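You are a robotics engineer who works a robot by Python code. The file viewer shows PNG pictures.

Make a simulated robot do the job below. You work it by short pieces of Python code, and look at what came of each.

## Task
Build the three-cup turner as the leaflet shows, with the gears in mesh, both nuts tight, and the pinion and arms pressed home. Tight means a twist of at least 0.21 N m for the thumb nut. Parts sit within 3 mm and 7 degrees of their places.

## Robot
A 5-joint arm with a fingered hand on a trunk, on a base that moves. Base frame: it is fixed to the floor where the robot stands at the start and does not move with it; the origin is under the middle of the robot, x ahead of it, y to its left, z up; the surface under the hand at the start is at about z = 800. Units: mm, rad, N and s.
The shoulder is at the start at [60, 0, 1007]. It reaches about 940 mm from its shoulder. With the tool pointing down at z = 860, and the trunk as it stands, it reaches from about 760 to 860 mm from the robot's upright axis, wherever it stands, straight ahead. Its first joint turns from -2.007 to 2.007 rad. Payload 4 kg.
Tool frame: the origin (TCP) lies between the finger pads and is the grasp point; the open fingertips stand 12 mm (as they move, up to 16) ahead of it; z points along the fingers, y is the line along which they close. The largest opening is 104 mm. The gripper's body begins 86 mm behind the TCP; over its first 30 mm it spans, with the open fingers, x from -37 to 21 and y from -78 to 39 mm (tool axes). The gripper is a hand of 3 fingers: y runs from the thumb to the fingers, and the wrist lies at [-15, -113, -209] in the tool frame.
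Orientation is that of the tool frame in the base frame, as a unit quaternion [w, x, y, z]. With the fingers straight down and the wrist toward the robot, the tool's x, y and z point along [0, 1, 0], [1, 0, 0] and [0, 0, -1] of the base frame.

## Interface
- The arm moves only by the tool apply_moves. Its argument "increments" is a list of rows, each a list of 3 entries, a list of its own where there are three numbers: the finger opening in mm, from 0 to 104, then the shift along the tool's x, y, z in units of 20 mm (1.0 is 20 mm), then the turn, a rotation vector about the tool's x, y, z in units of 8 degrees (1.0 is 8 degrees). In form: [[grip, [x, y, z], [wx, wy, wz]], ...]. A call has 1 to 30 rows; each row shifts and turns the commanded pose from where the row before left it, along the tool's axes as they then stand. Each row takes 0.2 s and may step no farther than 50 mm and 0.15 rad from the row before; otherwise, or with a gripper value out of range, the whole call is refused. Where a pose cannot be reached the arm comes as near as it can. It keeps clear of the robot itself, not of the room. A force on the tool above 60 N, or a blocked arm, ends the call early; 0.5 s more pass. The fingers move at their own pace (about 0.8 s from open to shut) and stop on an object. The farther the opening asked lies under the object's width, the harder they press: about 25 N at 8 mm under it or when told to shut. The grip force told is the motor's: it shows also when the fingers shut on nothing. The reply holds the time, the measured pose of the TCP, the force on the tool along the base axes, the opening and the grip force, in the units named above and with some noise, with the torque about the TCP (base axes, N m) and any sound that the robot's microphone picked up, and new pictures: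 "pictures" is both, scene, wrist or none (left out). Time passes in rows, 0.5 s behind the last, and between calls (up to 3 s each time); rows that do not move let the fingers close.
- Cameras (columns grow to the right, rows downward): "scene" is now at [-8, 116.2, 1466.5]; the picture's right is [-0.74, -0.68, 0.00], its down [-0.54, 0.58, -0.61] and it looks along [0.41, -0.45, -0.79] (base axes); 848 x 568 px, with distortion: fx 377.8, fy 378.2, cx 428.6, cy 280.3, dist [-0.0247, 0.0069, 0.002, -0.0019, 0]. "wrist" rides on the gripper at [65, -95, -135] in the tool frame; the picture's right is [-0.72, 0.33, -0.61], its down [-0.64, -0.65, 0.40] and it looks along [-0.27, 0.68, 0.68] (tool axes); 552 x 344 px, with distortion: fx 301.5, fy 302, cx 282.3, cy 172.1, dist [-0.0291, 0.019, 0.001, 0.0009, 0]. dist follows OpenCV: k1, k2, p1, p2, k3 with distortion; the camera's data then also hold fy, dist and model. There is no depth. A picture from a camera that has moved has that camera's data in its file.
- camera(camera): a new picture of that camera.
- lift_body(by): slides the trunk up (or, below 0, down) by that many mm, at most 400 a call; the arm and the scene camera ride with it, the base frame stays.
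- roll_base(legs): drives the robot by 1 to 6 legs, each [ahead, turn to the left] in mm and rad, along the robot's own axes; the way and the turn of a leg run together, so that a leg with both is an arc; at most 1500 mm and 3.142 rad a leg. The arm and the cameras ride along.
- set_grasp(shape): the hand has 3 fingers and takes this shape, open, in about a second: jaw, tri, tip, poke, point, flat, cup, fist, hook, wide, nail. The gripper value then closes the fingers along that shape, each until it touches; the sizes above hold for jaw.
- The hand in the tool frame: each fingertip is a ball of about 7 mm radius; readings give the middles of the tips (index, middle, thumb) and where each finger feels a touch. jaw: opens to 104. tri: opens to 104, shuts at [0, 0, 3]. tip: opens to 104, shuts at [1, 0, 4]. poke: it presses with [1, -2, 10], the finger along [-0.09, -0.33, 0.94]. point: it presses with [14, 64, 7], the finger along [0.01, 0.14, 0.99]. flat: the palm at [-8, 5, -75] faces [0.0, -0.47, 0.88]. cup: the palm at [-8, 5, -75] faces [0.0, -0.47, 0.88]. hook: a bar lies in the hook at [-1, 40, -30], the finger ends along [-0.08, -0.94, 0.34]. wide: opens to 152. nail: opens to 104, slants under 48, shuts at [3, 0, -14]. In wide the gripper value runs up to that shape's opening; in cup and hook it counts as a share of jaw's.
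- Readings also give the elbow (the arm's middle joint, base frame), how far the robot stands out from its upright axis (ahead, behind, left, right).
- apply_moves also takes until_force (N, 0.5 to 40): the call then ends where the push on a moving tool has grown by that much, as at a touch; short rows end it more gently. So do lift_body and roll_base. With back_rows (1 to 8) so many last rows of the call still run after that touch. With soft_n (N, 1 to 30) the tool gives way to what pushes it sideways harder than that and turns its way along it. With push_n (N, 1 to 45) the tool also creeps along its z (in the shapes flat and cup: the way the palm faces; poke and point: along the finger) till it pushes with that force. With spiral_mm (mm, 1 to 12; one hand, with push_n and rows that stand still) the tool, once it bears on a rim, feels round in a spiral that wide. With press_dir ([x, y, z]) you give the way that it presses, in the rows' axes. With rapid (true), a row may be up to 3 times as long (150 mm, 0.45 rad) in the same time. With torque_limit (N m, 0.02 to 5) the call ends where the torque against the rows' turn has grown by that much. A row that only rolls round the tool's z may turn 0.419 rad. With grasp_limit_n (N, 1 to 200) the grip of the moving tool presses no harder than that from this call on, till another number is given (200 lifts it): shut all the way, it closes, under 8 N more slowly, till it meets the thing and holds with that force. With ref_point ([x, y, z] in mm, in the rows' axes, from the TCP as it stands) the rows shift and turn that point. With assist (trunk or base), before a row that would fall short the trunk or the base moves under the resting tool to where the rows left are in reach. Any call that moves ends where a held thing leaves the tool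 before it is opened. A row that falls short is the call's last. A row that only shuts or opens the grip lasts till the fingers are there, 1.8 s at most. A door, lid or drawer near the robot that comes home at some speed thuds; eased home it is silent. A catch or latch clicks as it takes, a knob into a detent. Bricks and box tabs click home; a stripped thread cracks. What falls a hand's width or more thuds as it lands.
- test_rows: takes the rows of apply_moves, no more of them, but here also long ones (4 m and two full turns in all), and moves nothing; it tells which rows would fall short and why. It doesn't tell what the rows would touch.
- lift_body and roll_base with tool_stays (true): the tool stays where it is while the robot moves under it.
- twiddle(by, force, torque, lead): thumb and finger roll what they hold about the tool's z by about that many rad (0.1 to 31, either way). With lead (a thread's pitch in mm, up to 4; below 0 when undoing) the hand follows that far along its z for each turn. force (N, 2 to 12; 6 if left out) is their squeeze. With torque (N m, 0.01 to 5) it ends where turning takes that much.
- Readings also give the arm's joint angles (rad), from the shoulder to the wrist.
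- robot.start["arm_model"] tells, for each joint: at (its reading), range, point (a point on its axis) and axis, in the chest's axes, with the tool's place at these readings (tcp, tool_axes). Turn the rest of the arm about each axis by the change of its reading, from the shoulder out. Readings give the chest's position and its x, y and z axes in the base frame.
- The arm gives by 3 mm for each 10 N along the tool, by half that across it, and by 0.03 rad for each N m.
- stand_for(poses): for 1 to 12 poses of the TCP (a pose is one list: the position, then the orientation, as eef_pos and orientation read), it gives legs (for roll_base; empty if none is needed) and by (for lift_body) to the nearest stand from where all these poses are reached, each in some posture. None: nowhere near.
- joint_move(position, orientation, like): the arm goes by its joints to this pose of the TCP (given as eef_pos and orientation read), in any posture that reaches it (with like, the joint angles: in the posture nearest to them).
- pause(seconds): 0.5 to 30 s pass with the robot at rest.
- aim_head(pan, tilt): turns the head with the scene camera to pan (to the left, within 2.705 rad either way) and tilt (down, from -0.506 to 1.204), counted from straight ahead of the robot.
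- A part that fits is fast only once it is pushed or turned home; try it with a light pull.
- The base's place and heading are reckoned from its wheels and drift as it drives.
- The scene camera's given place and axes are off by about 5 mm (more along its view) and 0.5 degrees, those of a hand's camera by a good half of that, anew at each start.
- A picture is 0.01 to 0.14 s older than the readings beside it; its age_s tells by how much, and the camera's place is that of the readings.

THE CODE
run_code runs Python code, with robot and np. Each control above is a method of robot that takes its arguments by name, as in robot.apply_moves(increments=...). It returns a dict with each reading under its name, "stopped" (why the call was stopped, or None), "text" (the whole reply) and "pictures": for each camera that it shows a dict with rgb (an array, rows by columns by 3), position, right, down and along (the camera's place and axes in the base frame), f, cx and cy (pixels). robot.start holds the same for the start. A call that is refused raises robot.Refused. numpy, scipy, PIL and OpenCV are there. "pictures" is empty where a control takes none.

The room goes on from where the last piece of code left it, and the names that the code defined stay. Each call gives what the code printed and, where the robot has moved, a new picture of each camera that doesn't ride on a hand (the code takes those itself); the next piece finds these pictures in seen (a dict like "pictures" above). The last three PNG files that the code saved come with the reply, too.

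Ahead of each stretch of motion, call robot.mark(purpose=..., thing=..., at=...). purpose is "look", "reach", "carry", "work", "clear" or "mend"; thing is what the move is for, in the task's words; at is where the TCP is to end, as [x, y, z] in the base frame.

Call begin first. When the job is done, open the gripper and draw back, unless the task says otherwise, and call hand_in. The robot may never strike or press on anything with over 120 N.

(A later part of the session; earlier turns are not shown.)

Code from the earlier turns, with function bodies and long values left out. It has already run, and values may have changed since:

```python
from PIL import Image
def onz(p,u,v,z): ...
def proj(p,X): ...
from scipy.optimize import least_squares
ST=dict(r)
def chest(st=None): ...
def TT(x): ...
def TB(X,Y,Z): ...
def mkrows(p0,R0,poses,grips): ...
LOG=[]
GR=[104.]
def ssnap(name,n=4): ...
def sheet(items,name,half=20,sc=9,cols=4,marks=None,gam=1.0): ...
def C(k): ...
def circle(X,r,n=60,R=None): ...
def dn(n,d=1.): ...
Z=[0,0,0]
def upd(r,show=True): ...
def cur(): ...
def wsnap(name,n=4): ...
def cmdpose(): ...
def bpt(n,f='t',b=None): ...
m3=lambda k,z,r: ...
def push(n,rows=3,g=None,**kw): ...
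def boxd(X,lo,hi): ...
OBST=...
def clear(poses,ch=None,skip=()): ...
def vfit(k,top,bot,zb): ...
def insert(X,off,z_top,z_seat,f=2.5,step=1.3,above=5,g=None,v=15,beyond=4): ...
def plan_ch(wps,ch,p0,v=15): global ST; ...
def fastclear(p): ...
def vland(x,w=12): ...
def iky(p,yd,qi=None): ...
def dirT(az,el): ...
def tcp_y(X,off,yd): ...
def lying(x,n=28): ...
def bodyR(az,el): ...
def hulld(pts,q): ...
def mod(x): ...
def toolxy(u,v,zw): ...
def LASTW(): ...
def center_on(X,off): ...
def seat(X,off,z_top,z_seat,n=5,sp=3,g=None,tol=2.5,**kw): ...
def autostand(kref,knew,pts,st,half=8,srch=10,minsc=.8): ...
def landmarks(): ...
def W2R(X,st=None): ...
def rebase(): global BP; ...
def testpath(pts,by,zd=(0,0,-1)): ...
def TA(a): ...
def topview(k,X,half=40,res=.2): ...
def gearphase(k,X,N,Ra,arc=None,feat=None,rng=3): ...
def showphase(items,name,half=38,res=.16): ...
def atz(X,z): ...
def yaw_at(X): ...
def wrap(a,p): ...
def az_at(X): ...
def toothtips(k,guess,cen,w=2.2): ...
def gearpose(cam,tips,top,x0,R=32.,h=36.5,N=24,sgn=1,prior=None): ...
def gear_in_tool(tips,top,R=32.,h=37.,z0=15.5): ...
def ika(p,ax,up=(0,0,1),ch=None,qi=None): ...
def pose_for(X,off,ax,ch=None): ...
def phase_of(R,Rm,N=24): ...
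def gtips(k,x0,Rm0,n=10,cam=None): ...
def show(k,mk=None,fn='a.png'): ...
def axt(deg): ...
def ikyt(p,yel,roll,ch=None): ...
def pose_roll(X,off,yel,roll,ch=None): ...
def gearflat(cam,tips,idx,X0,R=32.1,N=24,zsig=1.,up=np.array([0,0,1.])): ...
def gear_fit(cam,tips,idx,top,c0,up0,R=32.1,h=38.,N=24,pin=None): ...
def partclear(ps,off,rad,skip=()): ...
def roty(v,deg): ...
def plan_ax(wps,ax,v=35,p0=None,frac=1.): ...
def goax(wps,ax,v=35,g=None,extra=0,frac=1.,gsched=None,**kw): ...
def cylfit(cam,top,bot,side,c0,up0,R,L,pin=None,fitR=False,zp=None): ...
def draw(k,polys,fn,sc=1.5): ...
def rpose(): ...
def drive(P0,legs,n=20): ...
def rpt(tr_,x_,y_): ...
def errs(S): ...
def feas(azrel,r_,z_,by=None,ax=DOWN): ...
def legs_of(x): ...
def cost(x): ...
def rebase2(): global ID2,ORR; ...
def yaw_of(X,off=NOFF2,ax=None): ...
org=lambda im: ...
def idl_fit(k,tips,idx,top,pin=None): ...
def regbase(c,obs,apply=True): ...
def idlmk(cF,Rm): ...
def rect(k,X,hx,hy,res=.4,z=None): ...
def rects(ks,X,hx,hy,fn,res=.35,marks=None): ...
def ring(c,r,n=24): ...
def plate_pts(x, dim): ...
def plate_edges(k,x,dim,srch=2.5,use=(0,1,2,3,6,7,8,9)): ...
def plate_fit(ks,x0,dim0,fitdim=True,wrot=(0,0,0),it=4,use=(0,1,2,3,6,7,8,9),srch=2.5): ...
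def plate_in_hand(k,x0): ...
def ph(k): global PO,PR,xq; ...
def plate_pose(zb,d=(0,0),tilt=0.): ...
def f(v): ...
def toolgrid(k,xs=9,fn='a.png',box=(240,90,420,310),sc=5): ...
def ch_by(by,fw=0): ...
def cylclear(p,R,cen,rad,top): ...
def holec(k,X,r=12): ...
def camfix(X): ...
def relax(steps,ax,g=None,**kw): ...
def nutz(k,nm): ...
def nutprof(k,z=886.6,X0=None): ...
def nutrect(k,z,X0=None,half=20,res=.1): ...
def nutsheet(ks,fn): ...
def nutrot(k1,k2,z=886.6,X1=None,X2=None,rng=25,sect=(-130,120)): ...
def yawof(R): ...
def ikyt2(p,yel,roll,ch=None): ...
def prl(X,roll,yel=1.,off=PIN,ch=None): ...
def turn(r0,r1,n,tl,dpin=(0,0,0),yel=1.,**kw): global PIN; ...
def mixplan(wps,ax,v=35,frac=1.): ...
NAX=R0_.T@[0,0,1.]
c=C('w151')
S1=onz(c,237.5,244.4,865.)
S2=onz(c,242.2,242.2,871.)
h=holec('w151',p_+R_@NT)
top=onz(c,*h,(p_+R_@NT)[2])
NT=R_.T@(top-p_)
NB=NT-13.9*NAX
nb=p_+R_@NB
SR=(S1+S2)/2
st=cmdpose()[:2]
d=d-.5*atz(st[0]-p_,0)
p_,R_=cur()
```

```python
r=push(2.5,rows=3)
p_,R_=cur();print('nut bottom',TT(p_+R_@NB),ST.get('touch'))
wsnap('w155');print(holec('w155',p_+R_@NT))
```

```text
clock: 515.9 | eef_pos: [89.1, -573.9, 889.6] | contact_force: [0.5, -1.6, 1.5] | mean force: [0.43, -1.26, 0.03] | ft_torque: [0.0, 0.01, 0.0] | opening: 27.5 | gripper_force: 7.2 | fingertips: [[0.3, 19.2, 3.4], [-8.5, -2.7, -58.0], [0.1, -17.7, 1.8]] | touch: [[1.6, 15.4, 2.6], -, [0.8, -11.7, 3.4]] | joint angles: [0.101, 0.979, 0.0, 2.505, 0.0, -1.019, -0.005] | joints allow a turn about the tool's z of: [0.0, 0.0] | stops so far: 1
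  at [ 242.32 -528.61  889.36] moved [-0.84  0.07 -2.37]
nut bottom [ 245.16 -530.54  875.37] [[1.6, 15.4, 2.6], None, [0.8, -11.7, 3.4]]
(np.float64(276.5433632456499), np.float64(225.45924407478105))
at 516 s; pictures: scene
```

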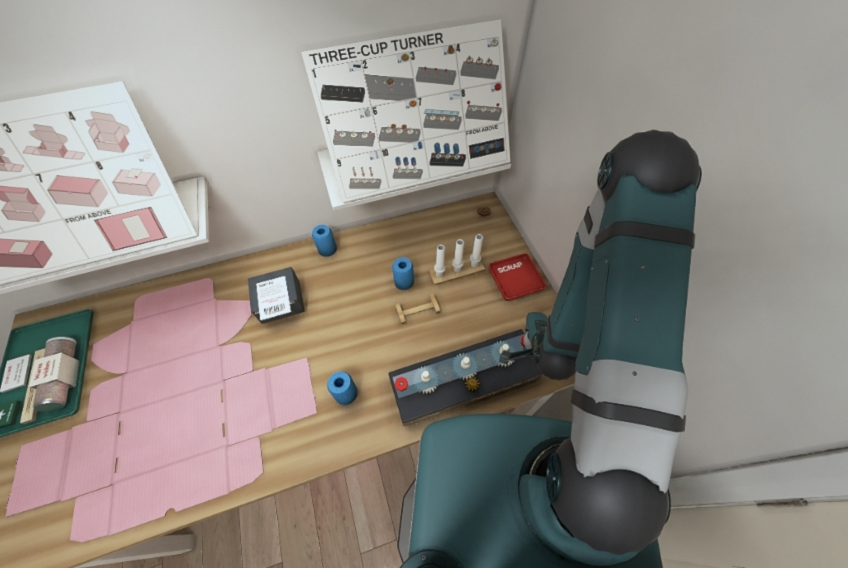

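```python
robot.mark(purpose='work',thing='thumb nut',at=[float(x) for x in cur()[0]-[0,0,4]])
p_,R_=cur();r=relax([atz(R_@[-.5,1.5,0],0)+[0,0,.7]],NAX,grasp_limit_n=12)
def nutz2(k,S):
    c=C(k);h=holec(k,cur()[0]+cur()[1]@NT)
    o=least_squares(lambda z:proj(c,atz(S,float(z[0])))[0]-h,[890.]);print(k,'hole px',np.round(h,1),'nut top z',o.x.round(2),'res',o.fun.round(1),'tcp z',cur()[0][2].round(2));return o.x[0]
wsnap('w156');nutz2('w156',SR)
r=robot.twiddle(by=20,lead=1.3,force=6);upd(r)
wsnap('w157');nutz2('w157',SR);sheet([('w156',265,228),('w157',265,228)],'b.png',half=50,sc=7)
```

```text
clock: 516.3 | eef_pos: [89.6, -574.2, 889.8] | contact_force: [0.0, -0.6, 0.9] | ft_torque: [0.0, -0.01, -0.01] | opening: 26.6 | gripper_force: 12.1 | fingertips: [[0.3, 19.2, 3.4], [-8.5, -2.7, -58.0], [0.1, -17.7, 1.8]] | touch: [[0.2, 15.4, 3.0], -, [-0.4, -12.7, 3.0]] | joint angles: [0.099, 0.977, 0.0, 2.503, 0.0, -1.016, -0.005] | joints allow a turn about the tool's z of: [0.0, 0.0] | stops so far: 1
  at [ 243.14 -528.64  889.74] moved [ 0.82 -0.03  0.37] vs cmd [-0.14  0.58 -0.22] rot err [-0.06 -0.12 -0.23] 
w156 hole px [276.2 226.4] nut top z [891.67] res [0.4 0.9] tcp z 889.74
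clock: 573.7 | eef_pos: [90.3, -575.4, 886.4] | contact_force: [0.0, -0.1, 0.1] | ft_torque: [-0.04, 0.0, 0.02] | opening: 33.5 | gripper_force: 0.0 | fingertips: [[5.0, 22.9, 3.4], [-8.9, -3.1, -52.4], [-5.0, -20.6, 2.5]] | joint angles: [0.101, 0.993, 0.0, 2.494, 0.0, -1.021, 0.0] | stops so far: 1 | fingers rolled: 19.967 | strokes: 29
w157 hole px [276.3 227.2] nut top z [888.18] res [0.3 0.5] tcp z 885.68
at 574 s; pictures: scene, b.png
```

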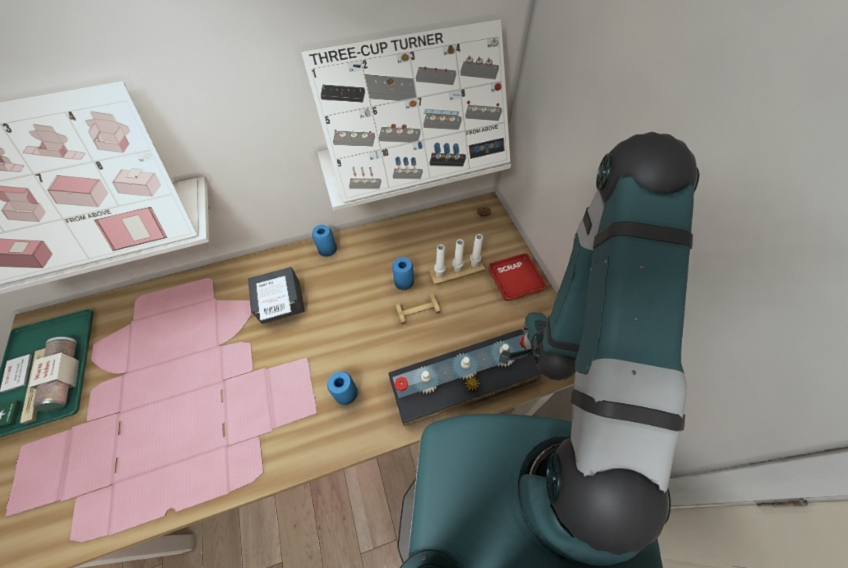

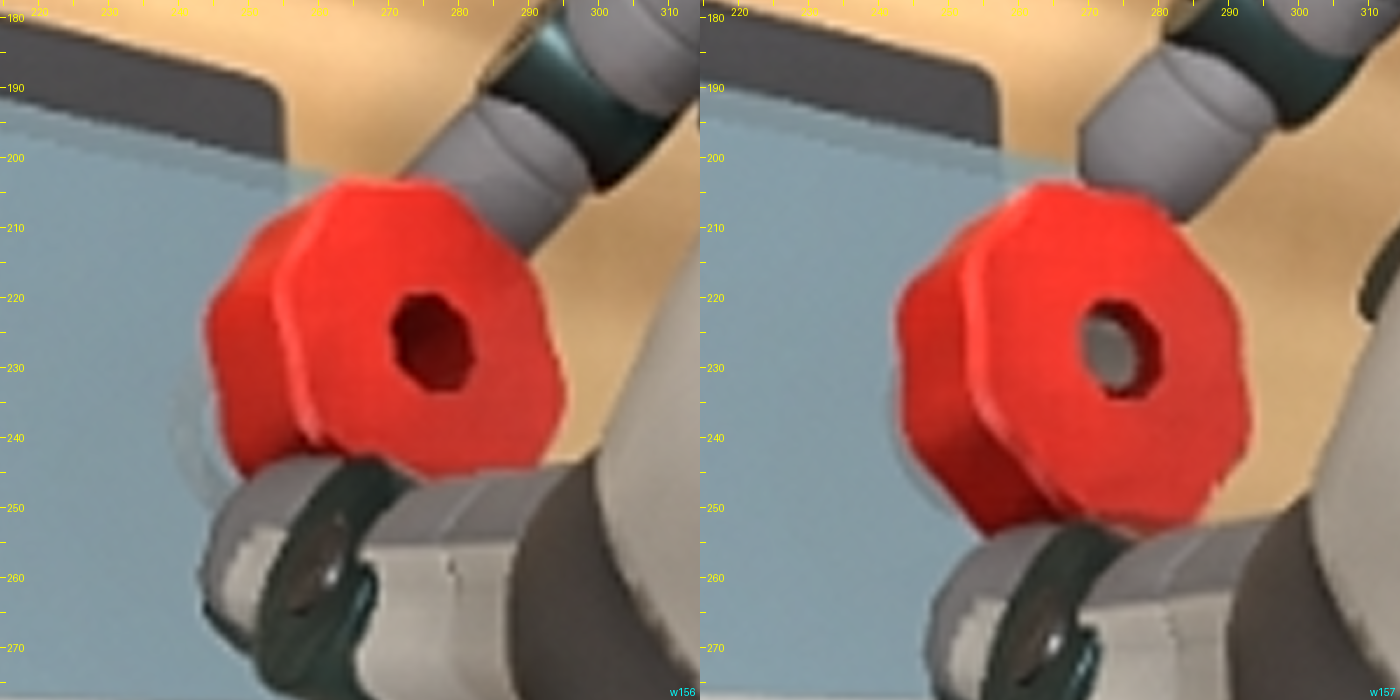

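```python
r=robot.twiddle(by=4.2,lead=.5,force=8);upd(r)
wsnap('w158');sheet([('w157',265,228),('w158',265,228),('w143',265,228)],'a.png',half=40,sc=7)
```

```text
clock: 586.8 | eef_pos: [90.9, -576.0, 885.4] | contact_force: [1.0, -1.2, -0.7] | mean force: [0.27, -1.31, -0.22] | ft_torque: [0.02, 0.01, 0.02] | opening: 25.1 | gripper_force: 4.4 | fingertips: [[0.1, 18.5, 3.4], [-8.1, -3.2, -56.1], [-0.4, -22.1, 3.4]] | touch: [[2.7, 14.0, 3.3], -, [2.0, -16.5, 2.6]] | joint angles: [0.103, 0.993, 0.0, 2.491, 0.0, -1.018, -0.002] | stops so far: 1 | fingers rolled: 0.977 | strokes: 2 | stopped: the wrist has no room to roll
at 587 s; pictures: scene, a.png
```

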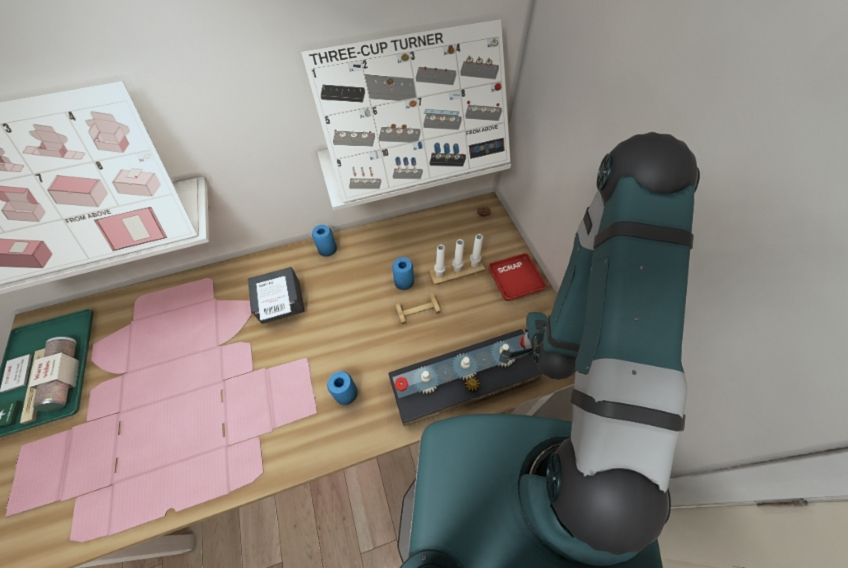

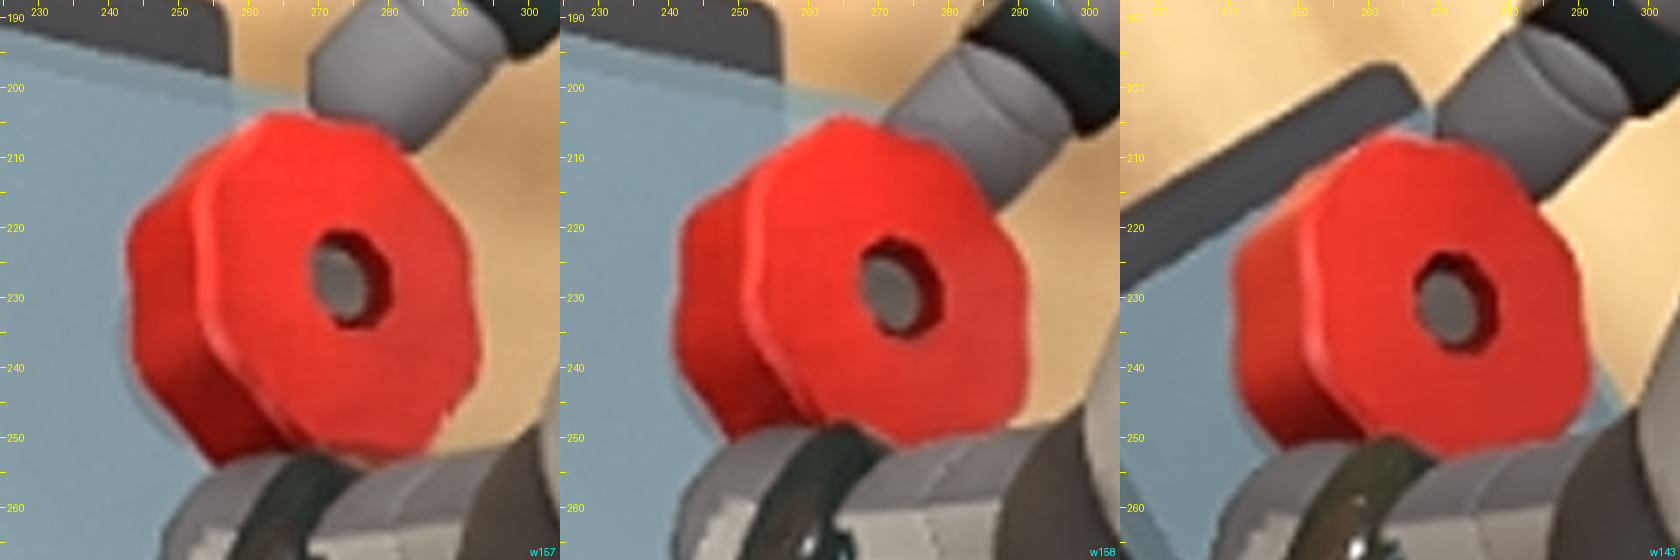

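```python
GR[0]=22.
r=robot.apply_moves(increments=[[10,Z,Z]]*2,grasp_limit_n=200);upd(r);GR[0]=10
p_,R_=cur();tc_=(np.array(ST['touch'][0])+ST['touch'][2])/2;Ft=R_.T@ST['contact_force'];print(tc_,Ft,ST['fingertips'])
XN=p_+R_@tc_;PIN=tc_-np.clip(Ft,-5,5)*[.25,.25,.1];XN[2]+=.3
for roll in (0.,.2,.4,.5,.6):
    p,R,q,e=prl(XN,roll,1.5,PIN);print(round(roll,1),'e',round(e,1),'yaw',yawof(R).round(1),q.round(2),clear([(p,R)],skip=('sR','base')),robot.test_rows(increments=mkrows(*cmdpose()[:2],[(p,R)],10))['text'][:60])
wsnap('w159')
r=turn(0,.2,8,.22,dpin=(1.2,0,0),yel=1.5)
wsnap('w160');nutsheet([('w159',886.6,None),('w160',886.6,None)],'b.png');print(nutrot('w159','w160'))
```

```text
clock: 587.7 | eef_pos: [89.5, -577.5, 884.5] | contact_force: [0.0, -1.2, 0.1] | mean force: [0.03, -1.9, -0.13] | ft_torque: [-0.04, -0.03, -0.01] | opening: 24.2 | gripper_force: 20.6 | fingertips: [[-0.2, 17.2, 3.8], [-8.5, -1.4, -57.9], [0.3, -20.1, 2.2]] | touch: [[2.4, 14.2, 4.7], -, [2.3, -15.6, 2.7]] | joint angles: [0.105, 0.993, 0.0, 2.489, 0.0, -1.019, -0.002] | joints allow a turn about the tool's z of: [0.0, 0.0] | stops so far: 1
[ 2.35 -0.7   3.7 ] [-0.83  0.87 -0.07] [[-0.2, 17.2, 3.8], [-8.5, -1.4, -57.9], [0.3, -20.1, 2.2]]
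0.0 e 0.0 yaw -30.7 [ 0.1   0.99  2.49 -1.01  0.  ] {'gR': (33, 8, [244.0, -532.0, 886.0]), 'gRh': (32, 1, [244.0, -532.0, 886.0]), 'gRd': (23, 1, [244.0, -532.0, 886.0]), 'plate': (3, 1, [244.0, -532.0, 886.0])} every row is in reach
fingertips at the last pose, as now be
0.2 e 0.0 yaw -41.1 [ 0.13  1.01  2.49 -1.04  0.2 ] {'gR': (28, 8, [244.0, -533.0, 885.0]), 'gRh': (28, 1, [244.0, -533.0, 885.0]), 'gRd': (20, 1, [244.0, -533.0, 885.0]), 'plate': (2, 1, [244.0, -533.0, 885.0])} every row is in reach
fingertips at the last pose, as now be
0.4 e 0.0 yaw -51.1 [ 0.14  1.05  2.5  -1.12  0.4 ] {'gR': (24, 8, [243.0, -533.0, 885.0]), 'gRh': (24, 1, [243.0, -533.0, 885.0]), 'gRd': (18, 1, [243.0, -533.0, 885.0]), 'plate': (2, 1, [243.0, -533.0, 885.0])} every row is in reach
fingertips at the last pose, as now be
0.5 e 0.0 yaw -55.9 [ 0.15  1.08  2.51 -1.18  0.5 ] {'gR': (22, 8, [242.0, -533.0, 885.0]), 'gRh': (23, 1, [242.0, -533.0, 885.0]), 'gRd': (18, 1, [242.0, -533.0, 885.0]), 'plate': (2, 1, [242.0, -533.0, 885.0])} every row is in reach
fingertips at the last pose, as now be
0.6 e 0.0 yaw -60.6 [ 0.16  1.12  2.51 -1.25  0.6 ] {'gR': (20, 8, [242.0, -532.0, 884.0]), 'gRh': (21, 1, [242.0, -532.0, 884.0]), 'gRd': (17, 1, [242.0, -532.0, 884.0]), 'plate': (1, 1, [242.0, -532.0, 884.0])} every row is in reach
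fingertips at the last pose, as now be
clock: 589.7 | eef_pos: [90.1, -578.4, 885.8] | contact_force: [-2.4, -0.7, 2.7] | ft_torque: [-0.04, 0.06, 0.14] | opening: 20.2 | gripper_force: 25.2 | fingertips: [[-0.3, 15.8, 4.0], [-7.8, -1.8, -59.6], [-3.3, -19.8, 1.9]] | touch: [[1.0, 12.3, 3.9], -, [-0.1, -15.9, 3.4]] | joint angles: [0.127, 1.011, 0.0, 2.492, 0.0, -1.044, 0.195] | joints allow a turn about the tool's z of: [0.0, 0.0] | stops so far: 1
  at [ 243.71 -531.87  885.75] moved [-0.56  0.24  0.35] vs cmd [0.88 1.63 0.54] rot err [-0.04 -0.09 -0.28] 
  yaw -41.0 torque [-0.06  0.05  0.14] force [-2.1 -1.3  2.7] tool [-2.  -0.7 -3. ]
(np.float64(-3.0), np.float64(0.221), np.float64(0.417))
at 590 s; pictures: scene, b.png
```

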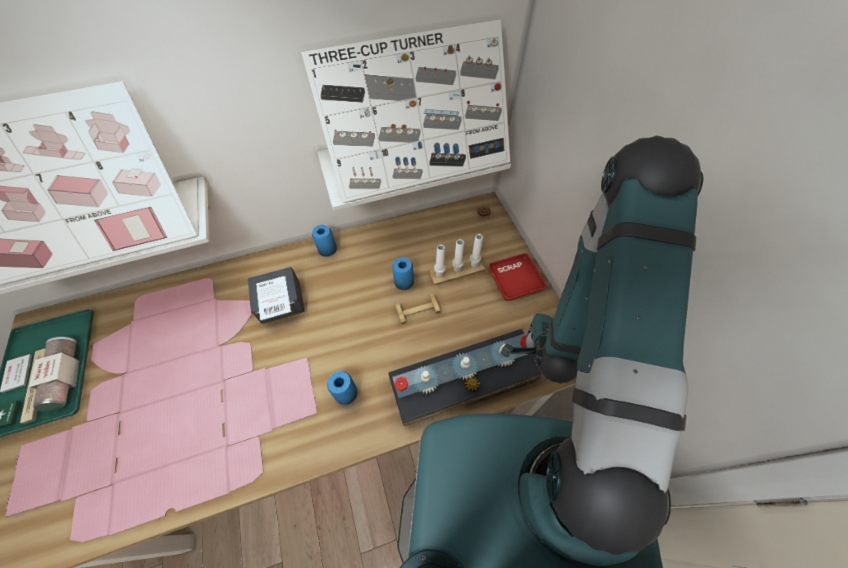

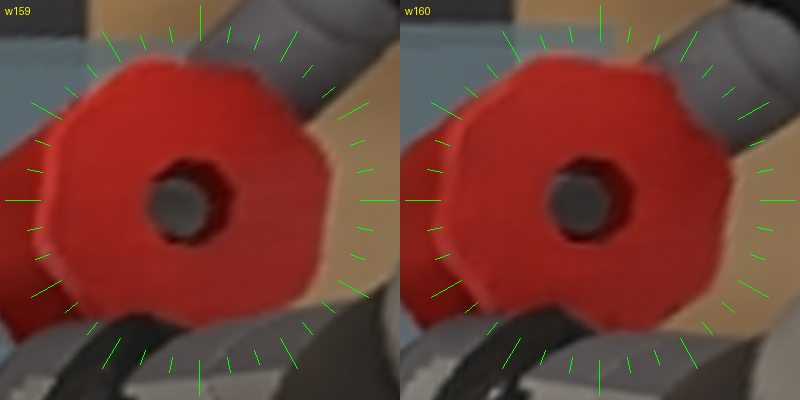

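```python
XN[2]+=.6
r=turn(.2,.43,9,.15,dpin=(1.6,0,0),yel=1.5)
wsnap('w161');nutsheet([('w160',886.6,None),('w161',886.6,None)],'a.png');print(nutrot('w160','w161'))
```

```text
clock: 592.4 | eef_pos: [87.7, -578.7, 884.2] | contact_force: [-3.9, -1.7, 1.0] | ft_torque: [-0.03, -0.02, 0.29] | opening: 20.4 | gripper_force: 25.3 | fingertips: [[-0.2, 17.0, 2.8], [-7.8, -1.8, -59.6], [3.1, -20.1, 3.2]] | touch: [[-0.4, 11.8, 3.0], -, [2.5, -16.1, 3.8]] | joint angles: [0.15, 1.059, 0.0, 2.503, 0.0, -1.141, 0.431] | joints allow a turn about the tool's z of: [0.0, 0.0] | stops so far: 1
  at [ 241.95 -532.1   885.36] moved [-1.76 -0.24 -0.39] vs cmd [1.41 2.07 0.66] rot err [ 0.07  0.04 -0.43] 
  yaw -52.8 torque [-0.02 -0.03  0.29] force [-3.3 -2.7  1. ] tool [-3.8  0.2 -2.1]
(np.float64(-3.5), np.float64(0.282), np.float64(0.448))
at 592 s; pictures: scene, a.png
```

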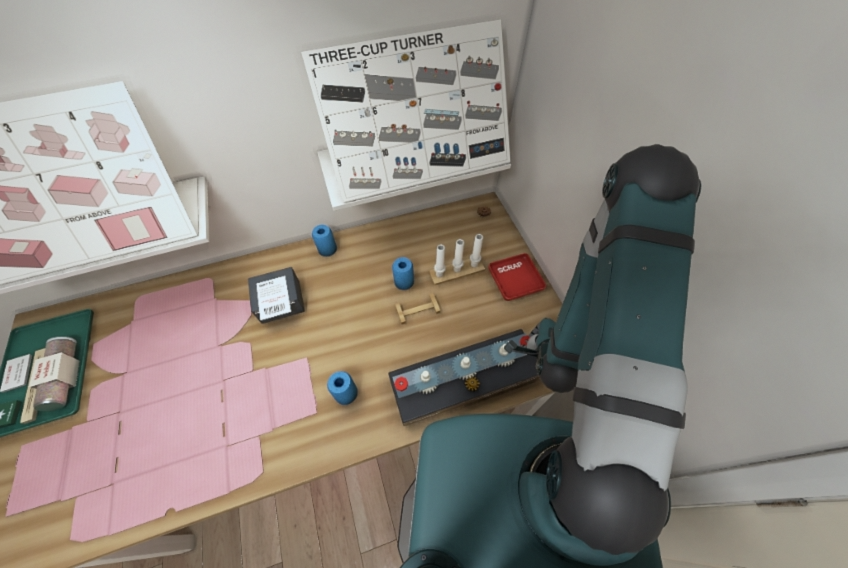

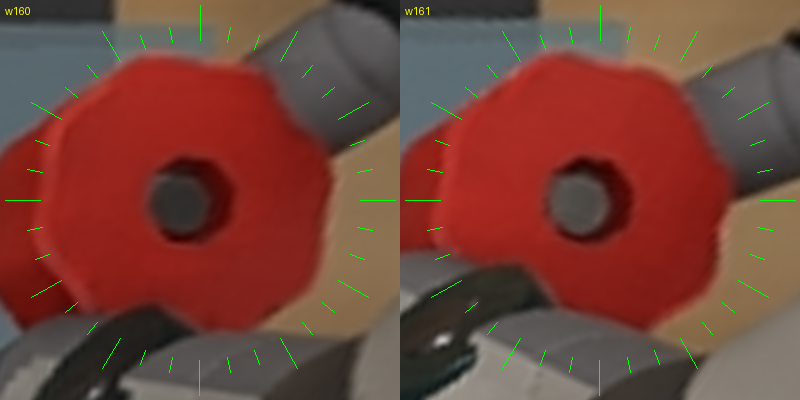

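```python
r=robot.pause(seconds=.5);upd(r)
for k in ['w126','w127','w128','w129']: pass
c=C('w128');sheet([('w128',375,55),('w129',345,80),('w126',340,80),('w151',215,20)],'b.png',half=60,sc=6,cols=2)
```

```text
clock: 592.9 | eef_pos: [86.0, -579.7, 885.0] | contact_force: [-5.0, -2.1, -0.6] | mean force: [-4.51, -2.68, -0.19] | ft_torque: [-0.03, 0.02, 0.09] | opening: 21.1 | gripper_force: 25.0 | fingertips: [[3.2, 16.1, 3.7], [-7.8, -1.8, -59.6], [3.4, -19.9, 3.6]] | touch: [[4.1, 11.8, 4.2], -, [4.3, -15.1, 3.0]] | joint angles: [0.154, 1.061, 0.0, 2.505, 0.0, -1.143, 0.431] | stops so far: 1
at 593 s; pictures: scene, b.png
```

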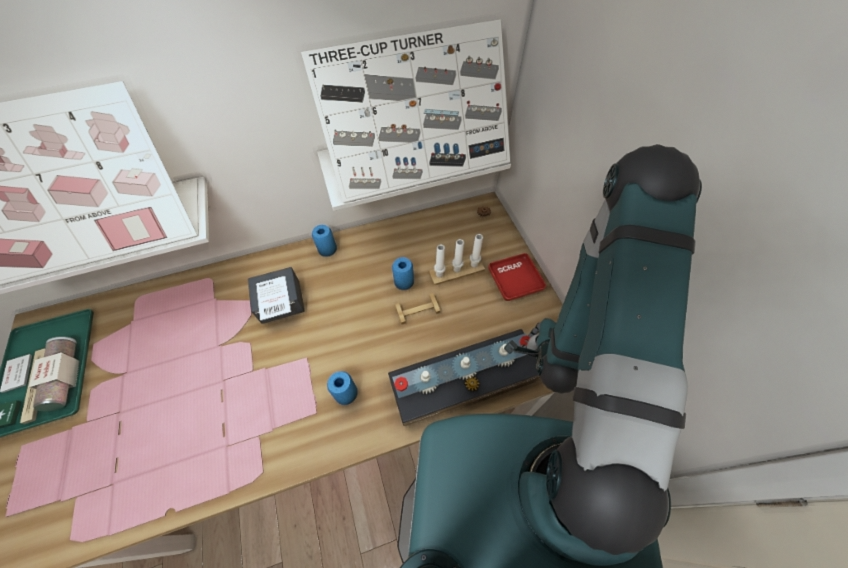

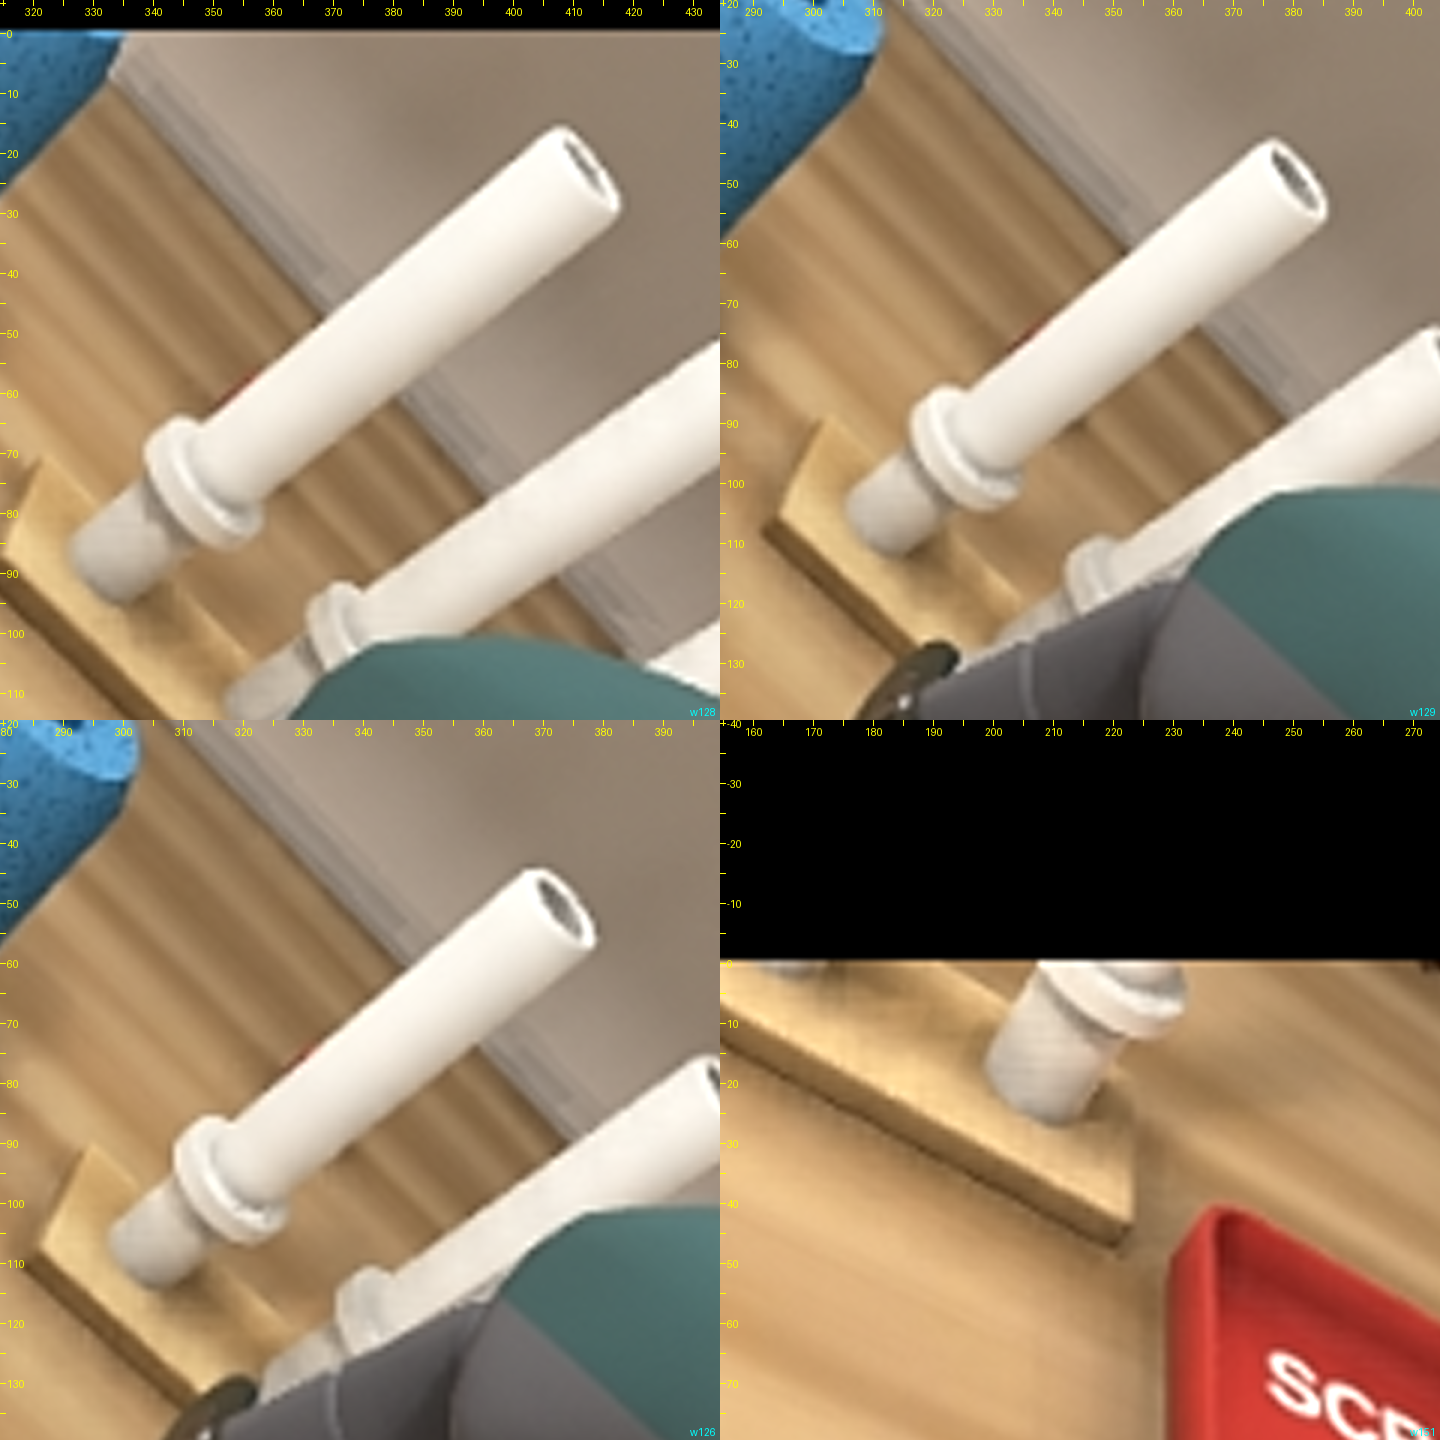

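```python
print(r['text'])
print([l for L in LOG[-12:] for l in L['text'].split('\n') if 'sound' in l or 'heard' in l])
wsnap('w162');nutsheet([('w159',886.6,None),('w160',886.6,None),('w161',886.6,None),('w162',886.6,None)],'a.png');print(nutrot('w161','w162'),nutrot('w159','w162'))
im=Image.new('RGB',(1104*1,688*2))
show('w161',[bpt('aR',896.),bpt('iR',862.),atz(SR,886.6)],'t1.png');show('w162',[bpt('aR',896.),bpt('iR',862.),atz(SR,886.6)],'t2.png')
```

```text
clock: 592.9
eef_pos: [86.0, -579.7, 885.0]
orientation: [-0.013, 0.973, 0.184, 0.139]
contact_force: [-5.0, -2.1, -0.6]
mean force: [-4.51, -2.68, -0.19]
ft_torque: [-0.03, 0.02, 0.09]
opening: 21.1
gripper_force: 25.0
shape: tip
fingertips: [[3.2, 16.1, 3.7], [-7.8, -1.8, -59.6], [3.4, -19.9, 3.6]]
touch: [[4.1, 11.8, 4.2], -, [4.3, -15.1, 3.0]]
joint angles: [0.154, 1.061, 0.0, 2.505, 0.0, -1.143, 0.431]
elbow: [48.8, -580.1, 1422.3]
trunk travel left (down, up): [-797.0, 193.0]
robot x, y, heading: [-203.4, -304.9, -0.706]
stands out: [443.0, 286.0, 326.0, 326.0]
chest position: [-201.8, -300.5, 1285.1]
chest axes: [[0.7604, -0.6495, 0.0001], [0.6495, 0.7604, 0.0004], [-0.0003, -0.0002, 1.0]]
head pan, tilt: [0.099, 0.998]
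stops so far: 1
[]
(np.float64(-0.5), np.float64(0.189), np.float64(0.447)) (np.float64(-3.0), np.float64(0.258), np.float64(0.421))
at 593 s; pictures: a.png, t1.png, t2.png
```

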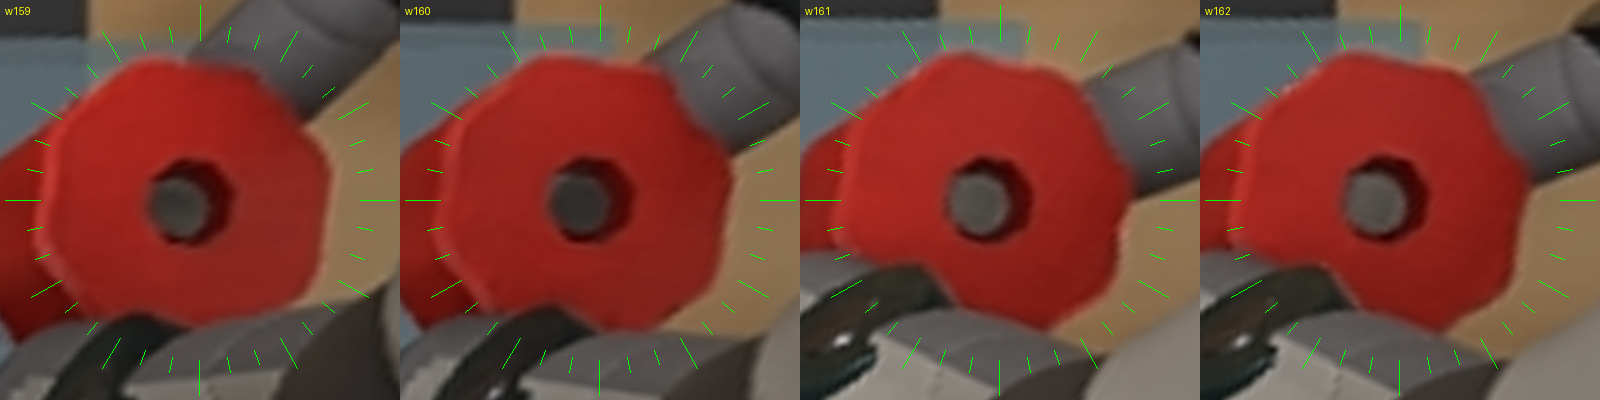

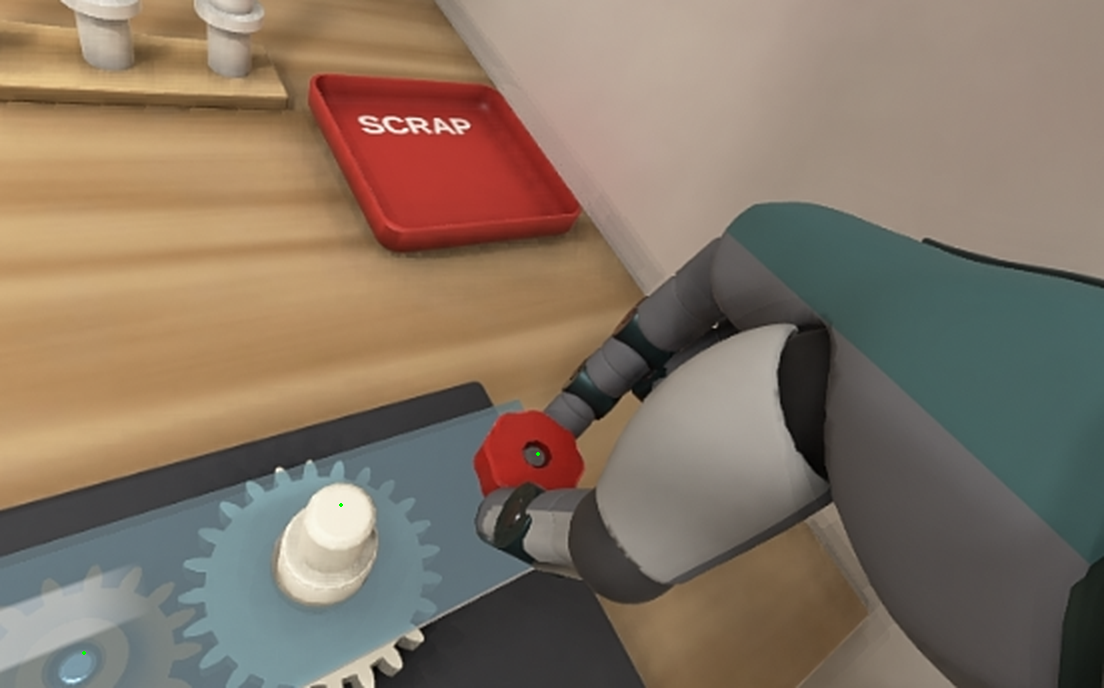

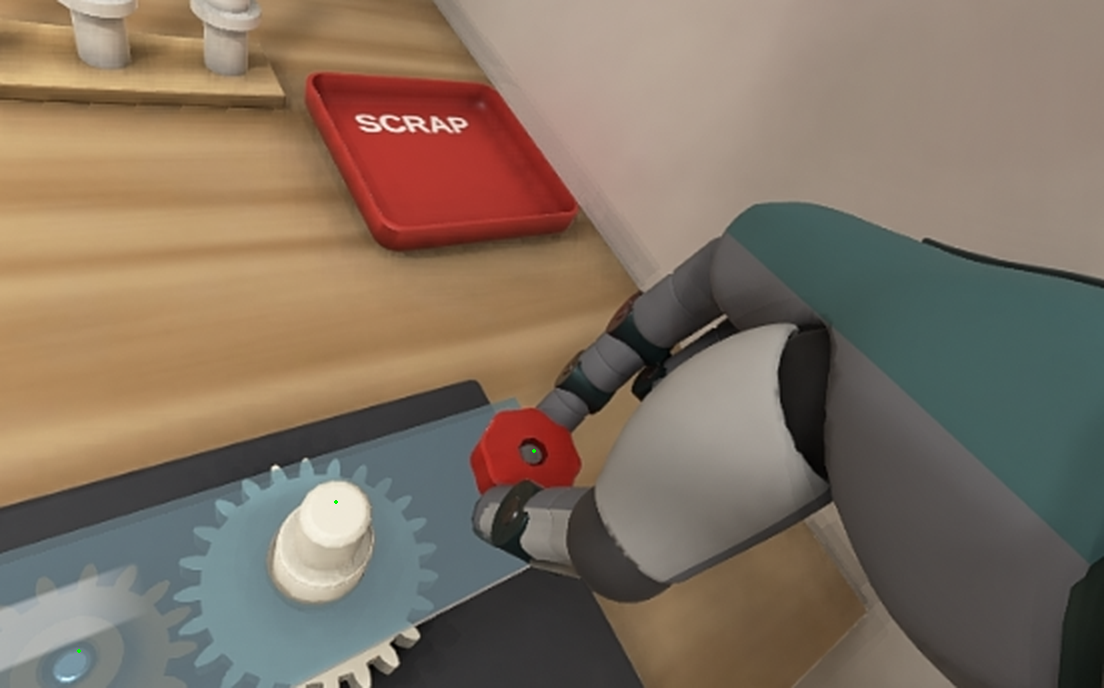

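```python
r=turn(.43,.56,6,.2,dpin=(-2.8,0,0),yel=1.5)
wsnap('w163');nutsheet([('w161',886.6,None),('w162',886.6,None),('w163',886.6,None)],'b.png');print(nutrot('w162','w163'))
```

```text
clock: 594.8 | eef_pos: [88.2, -576.9, 885.0] | contact_force: [-6.8, -2.8, -0.7] | ft_torque: [-0.01, 0.0, 0.12] | opening: 21.1 | gripper_force: 25.0 | fingertips: [[3.2, 16.1, 3.7], [-7.8, -1.8, -59.6], [1.4, -20.1, 2.2]] | touch: [[3.0, 11.9, 4.2], -, [2.1, -15.3, 2.6]] | joint angles: [0.159, 1.096, 0.0, 2.508, 0.0, -1.213, 0.56] | joints allow a turn about the tool's z of: [0.0, 0.0] | stops so far: 1
  at [ 241.4  -531.55  885.31] moved [ 0.69  1.24 -0.04] vs cmd [-0.82  0.9   0.18] rot err [ 0.28 -0.11  0.05] 
  yaw -58.9 torque [-0.01 -0.    0.12] force [-5.8 -4.5 -0.7] tool [-7.1  0.9 -2. ]
(np.float64(-22.5), np.float64(0.413), np.float64(0.487))
at 595 s; pictures: scene, b.png
```

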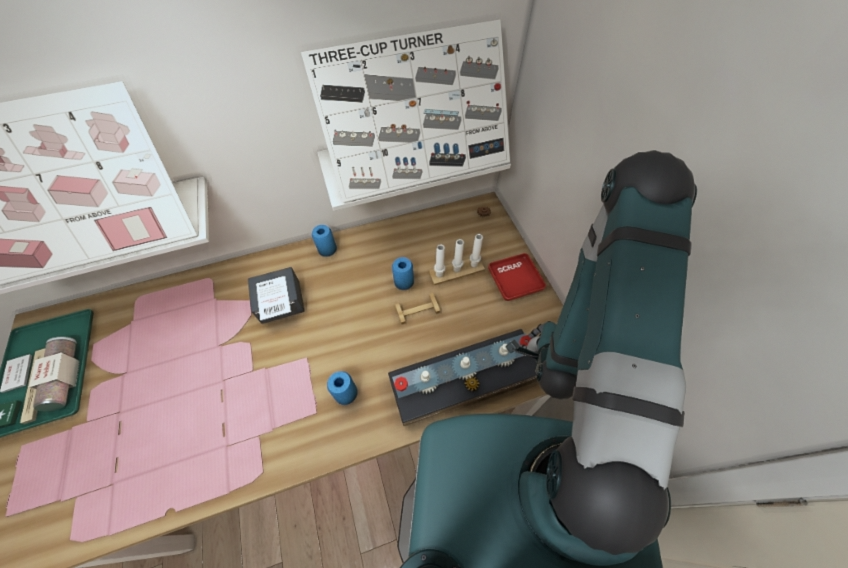

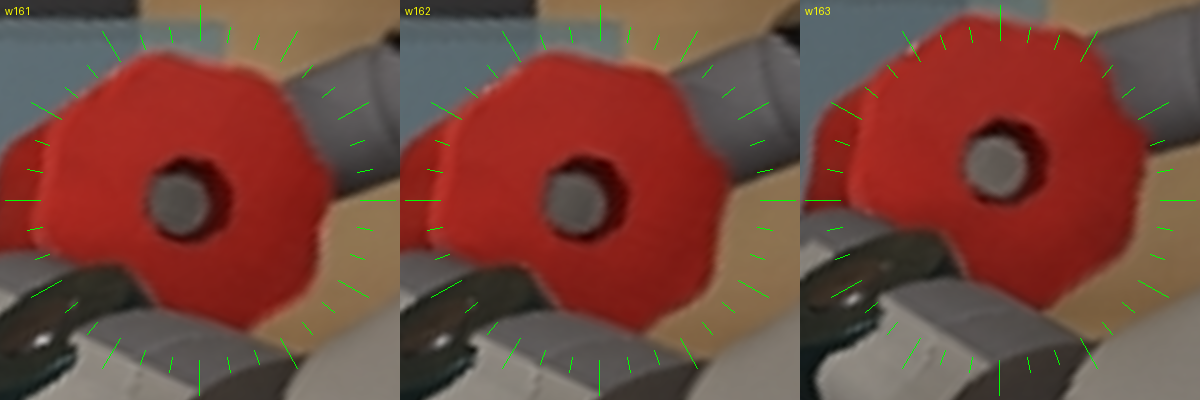

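```python
robot.mark(purpose='clear',thing='thumb nut',at=[float(x) for x in cur()[0]+[0,0,185]])
r=robot.apply_moves(increments=[[42,Z,Z]]);upd(r);GR[0]=42
wsnap('w164')
r=robot.lift_body(by=185);upd(r);print(TT(cur()[0]),chest()[0][2]-1007)
wsnap('w165');ssnap('s25')
OBST['nR']=([230,-546,870],[261,-515,888]);OBST.pop('sR',None)
show('w165',[bpt('aR',896.),bpt('iR',862.),bpt('aM',896.),bpt('aL',896.),atz(SR,886.6)],'a.png')
show('w164',[bpt('aR',896.),bpt('iR',862.),atz(SR,886.6)],'b.png')
```

```text
clock: 596.4 | eef_pos: [88.7, -576.4, 884.9] | contact_force: [0.4, 0.5, 0.3] | mean force: [-1.19, -0.94, 0.05] | ft_torque: [0.02, -0.02, -0.03] | opening: 43.0 | gripper_force: 0.1 | fingertips: [[-0.1, 27.4, 4.2], [-8.6, -4.0, -47.9], [1.1, -30.3, 2.0]] | joint angles: [0.159, 1.098, 0.0, 2.508, 0.0, -1.213, 0.56] | joints allow a turn about the tool's z of: [0.0, 0.0] | stops so far: 1
clock: 599.3 | eef_pos: [86.8, -577.5, 1068.8] | contact_force: [-0.1, 0.5, -0.8] | ft_torque: [0.03, -0.01, 0.0] | opening: 42.6 | gripper_force: 0.2 | fingertips: [[-0.1, 27.4, 4.2], [-8.6, -4.0, -47.9], [1.1, -30.3, 2.0]] | joint angles: [0.159, 1.1, 0.0, 2.506, 0.0, -1.215, 0.56] | stops so far: 1
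[ 241.43 -531.93 1068.8 ] 461.0999999999999
at 599 s; pictures: scene, a.png, b.png
```

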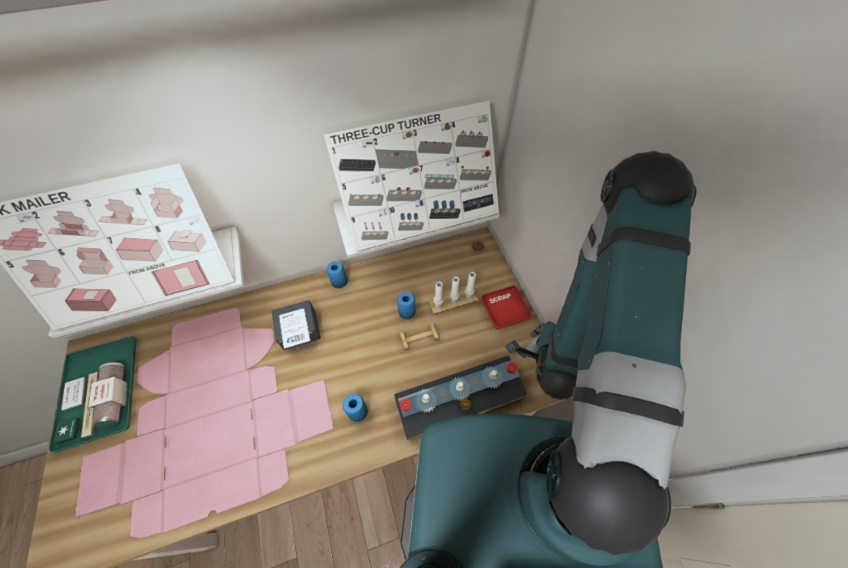

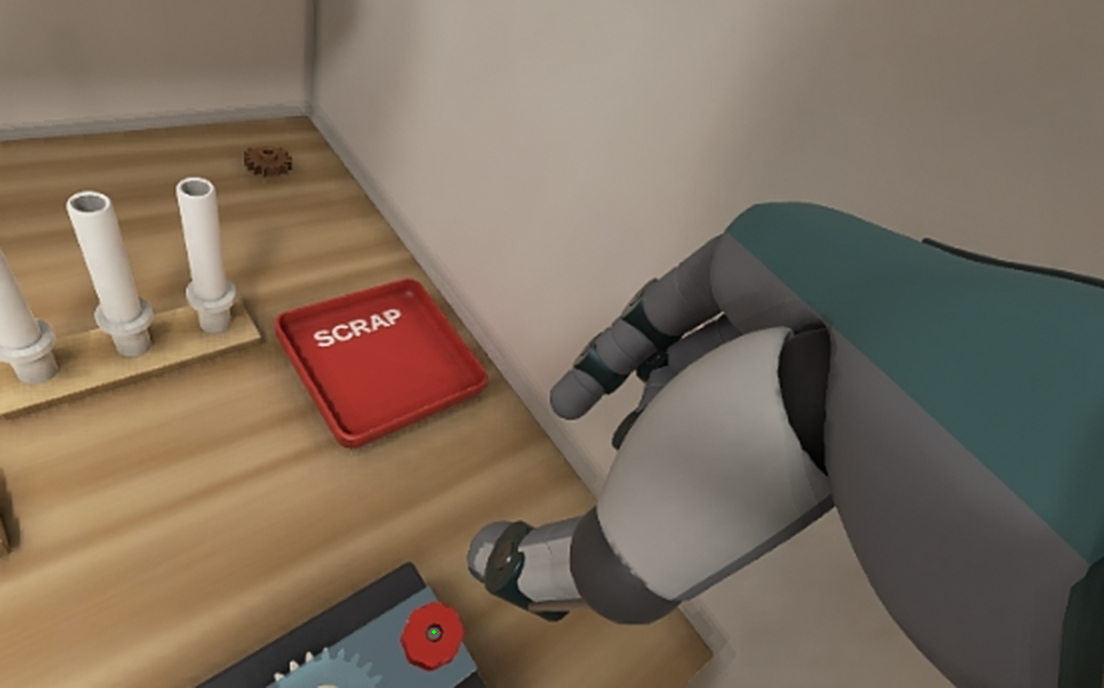

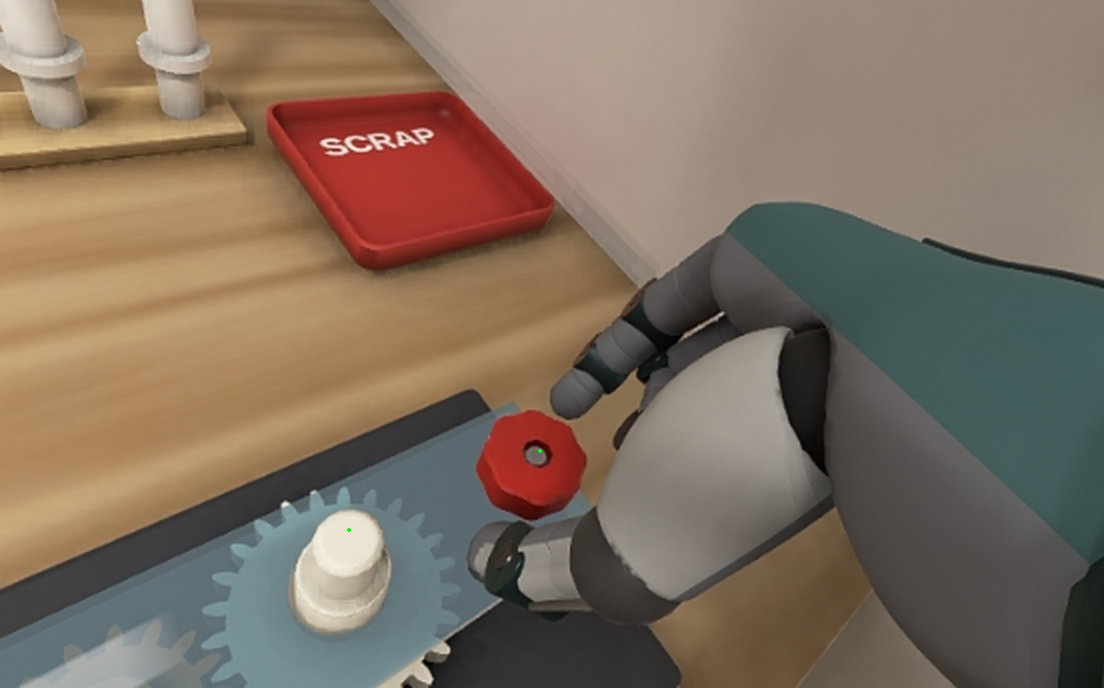

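```python
sheet([('w165',45,101),('w165',98,93),('w165',63,165),('w165',106,155),('w128',437,58),('w128',464,89),('w164',25,42),('w164',89,40)],'a.png',half=22,sc=9,cols=4)
```

```text
at 599 s; pictures: a.png
```

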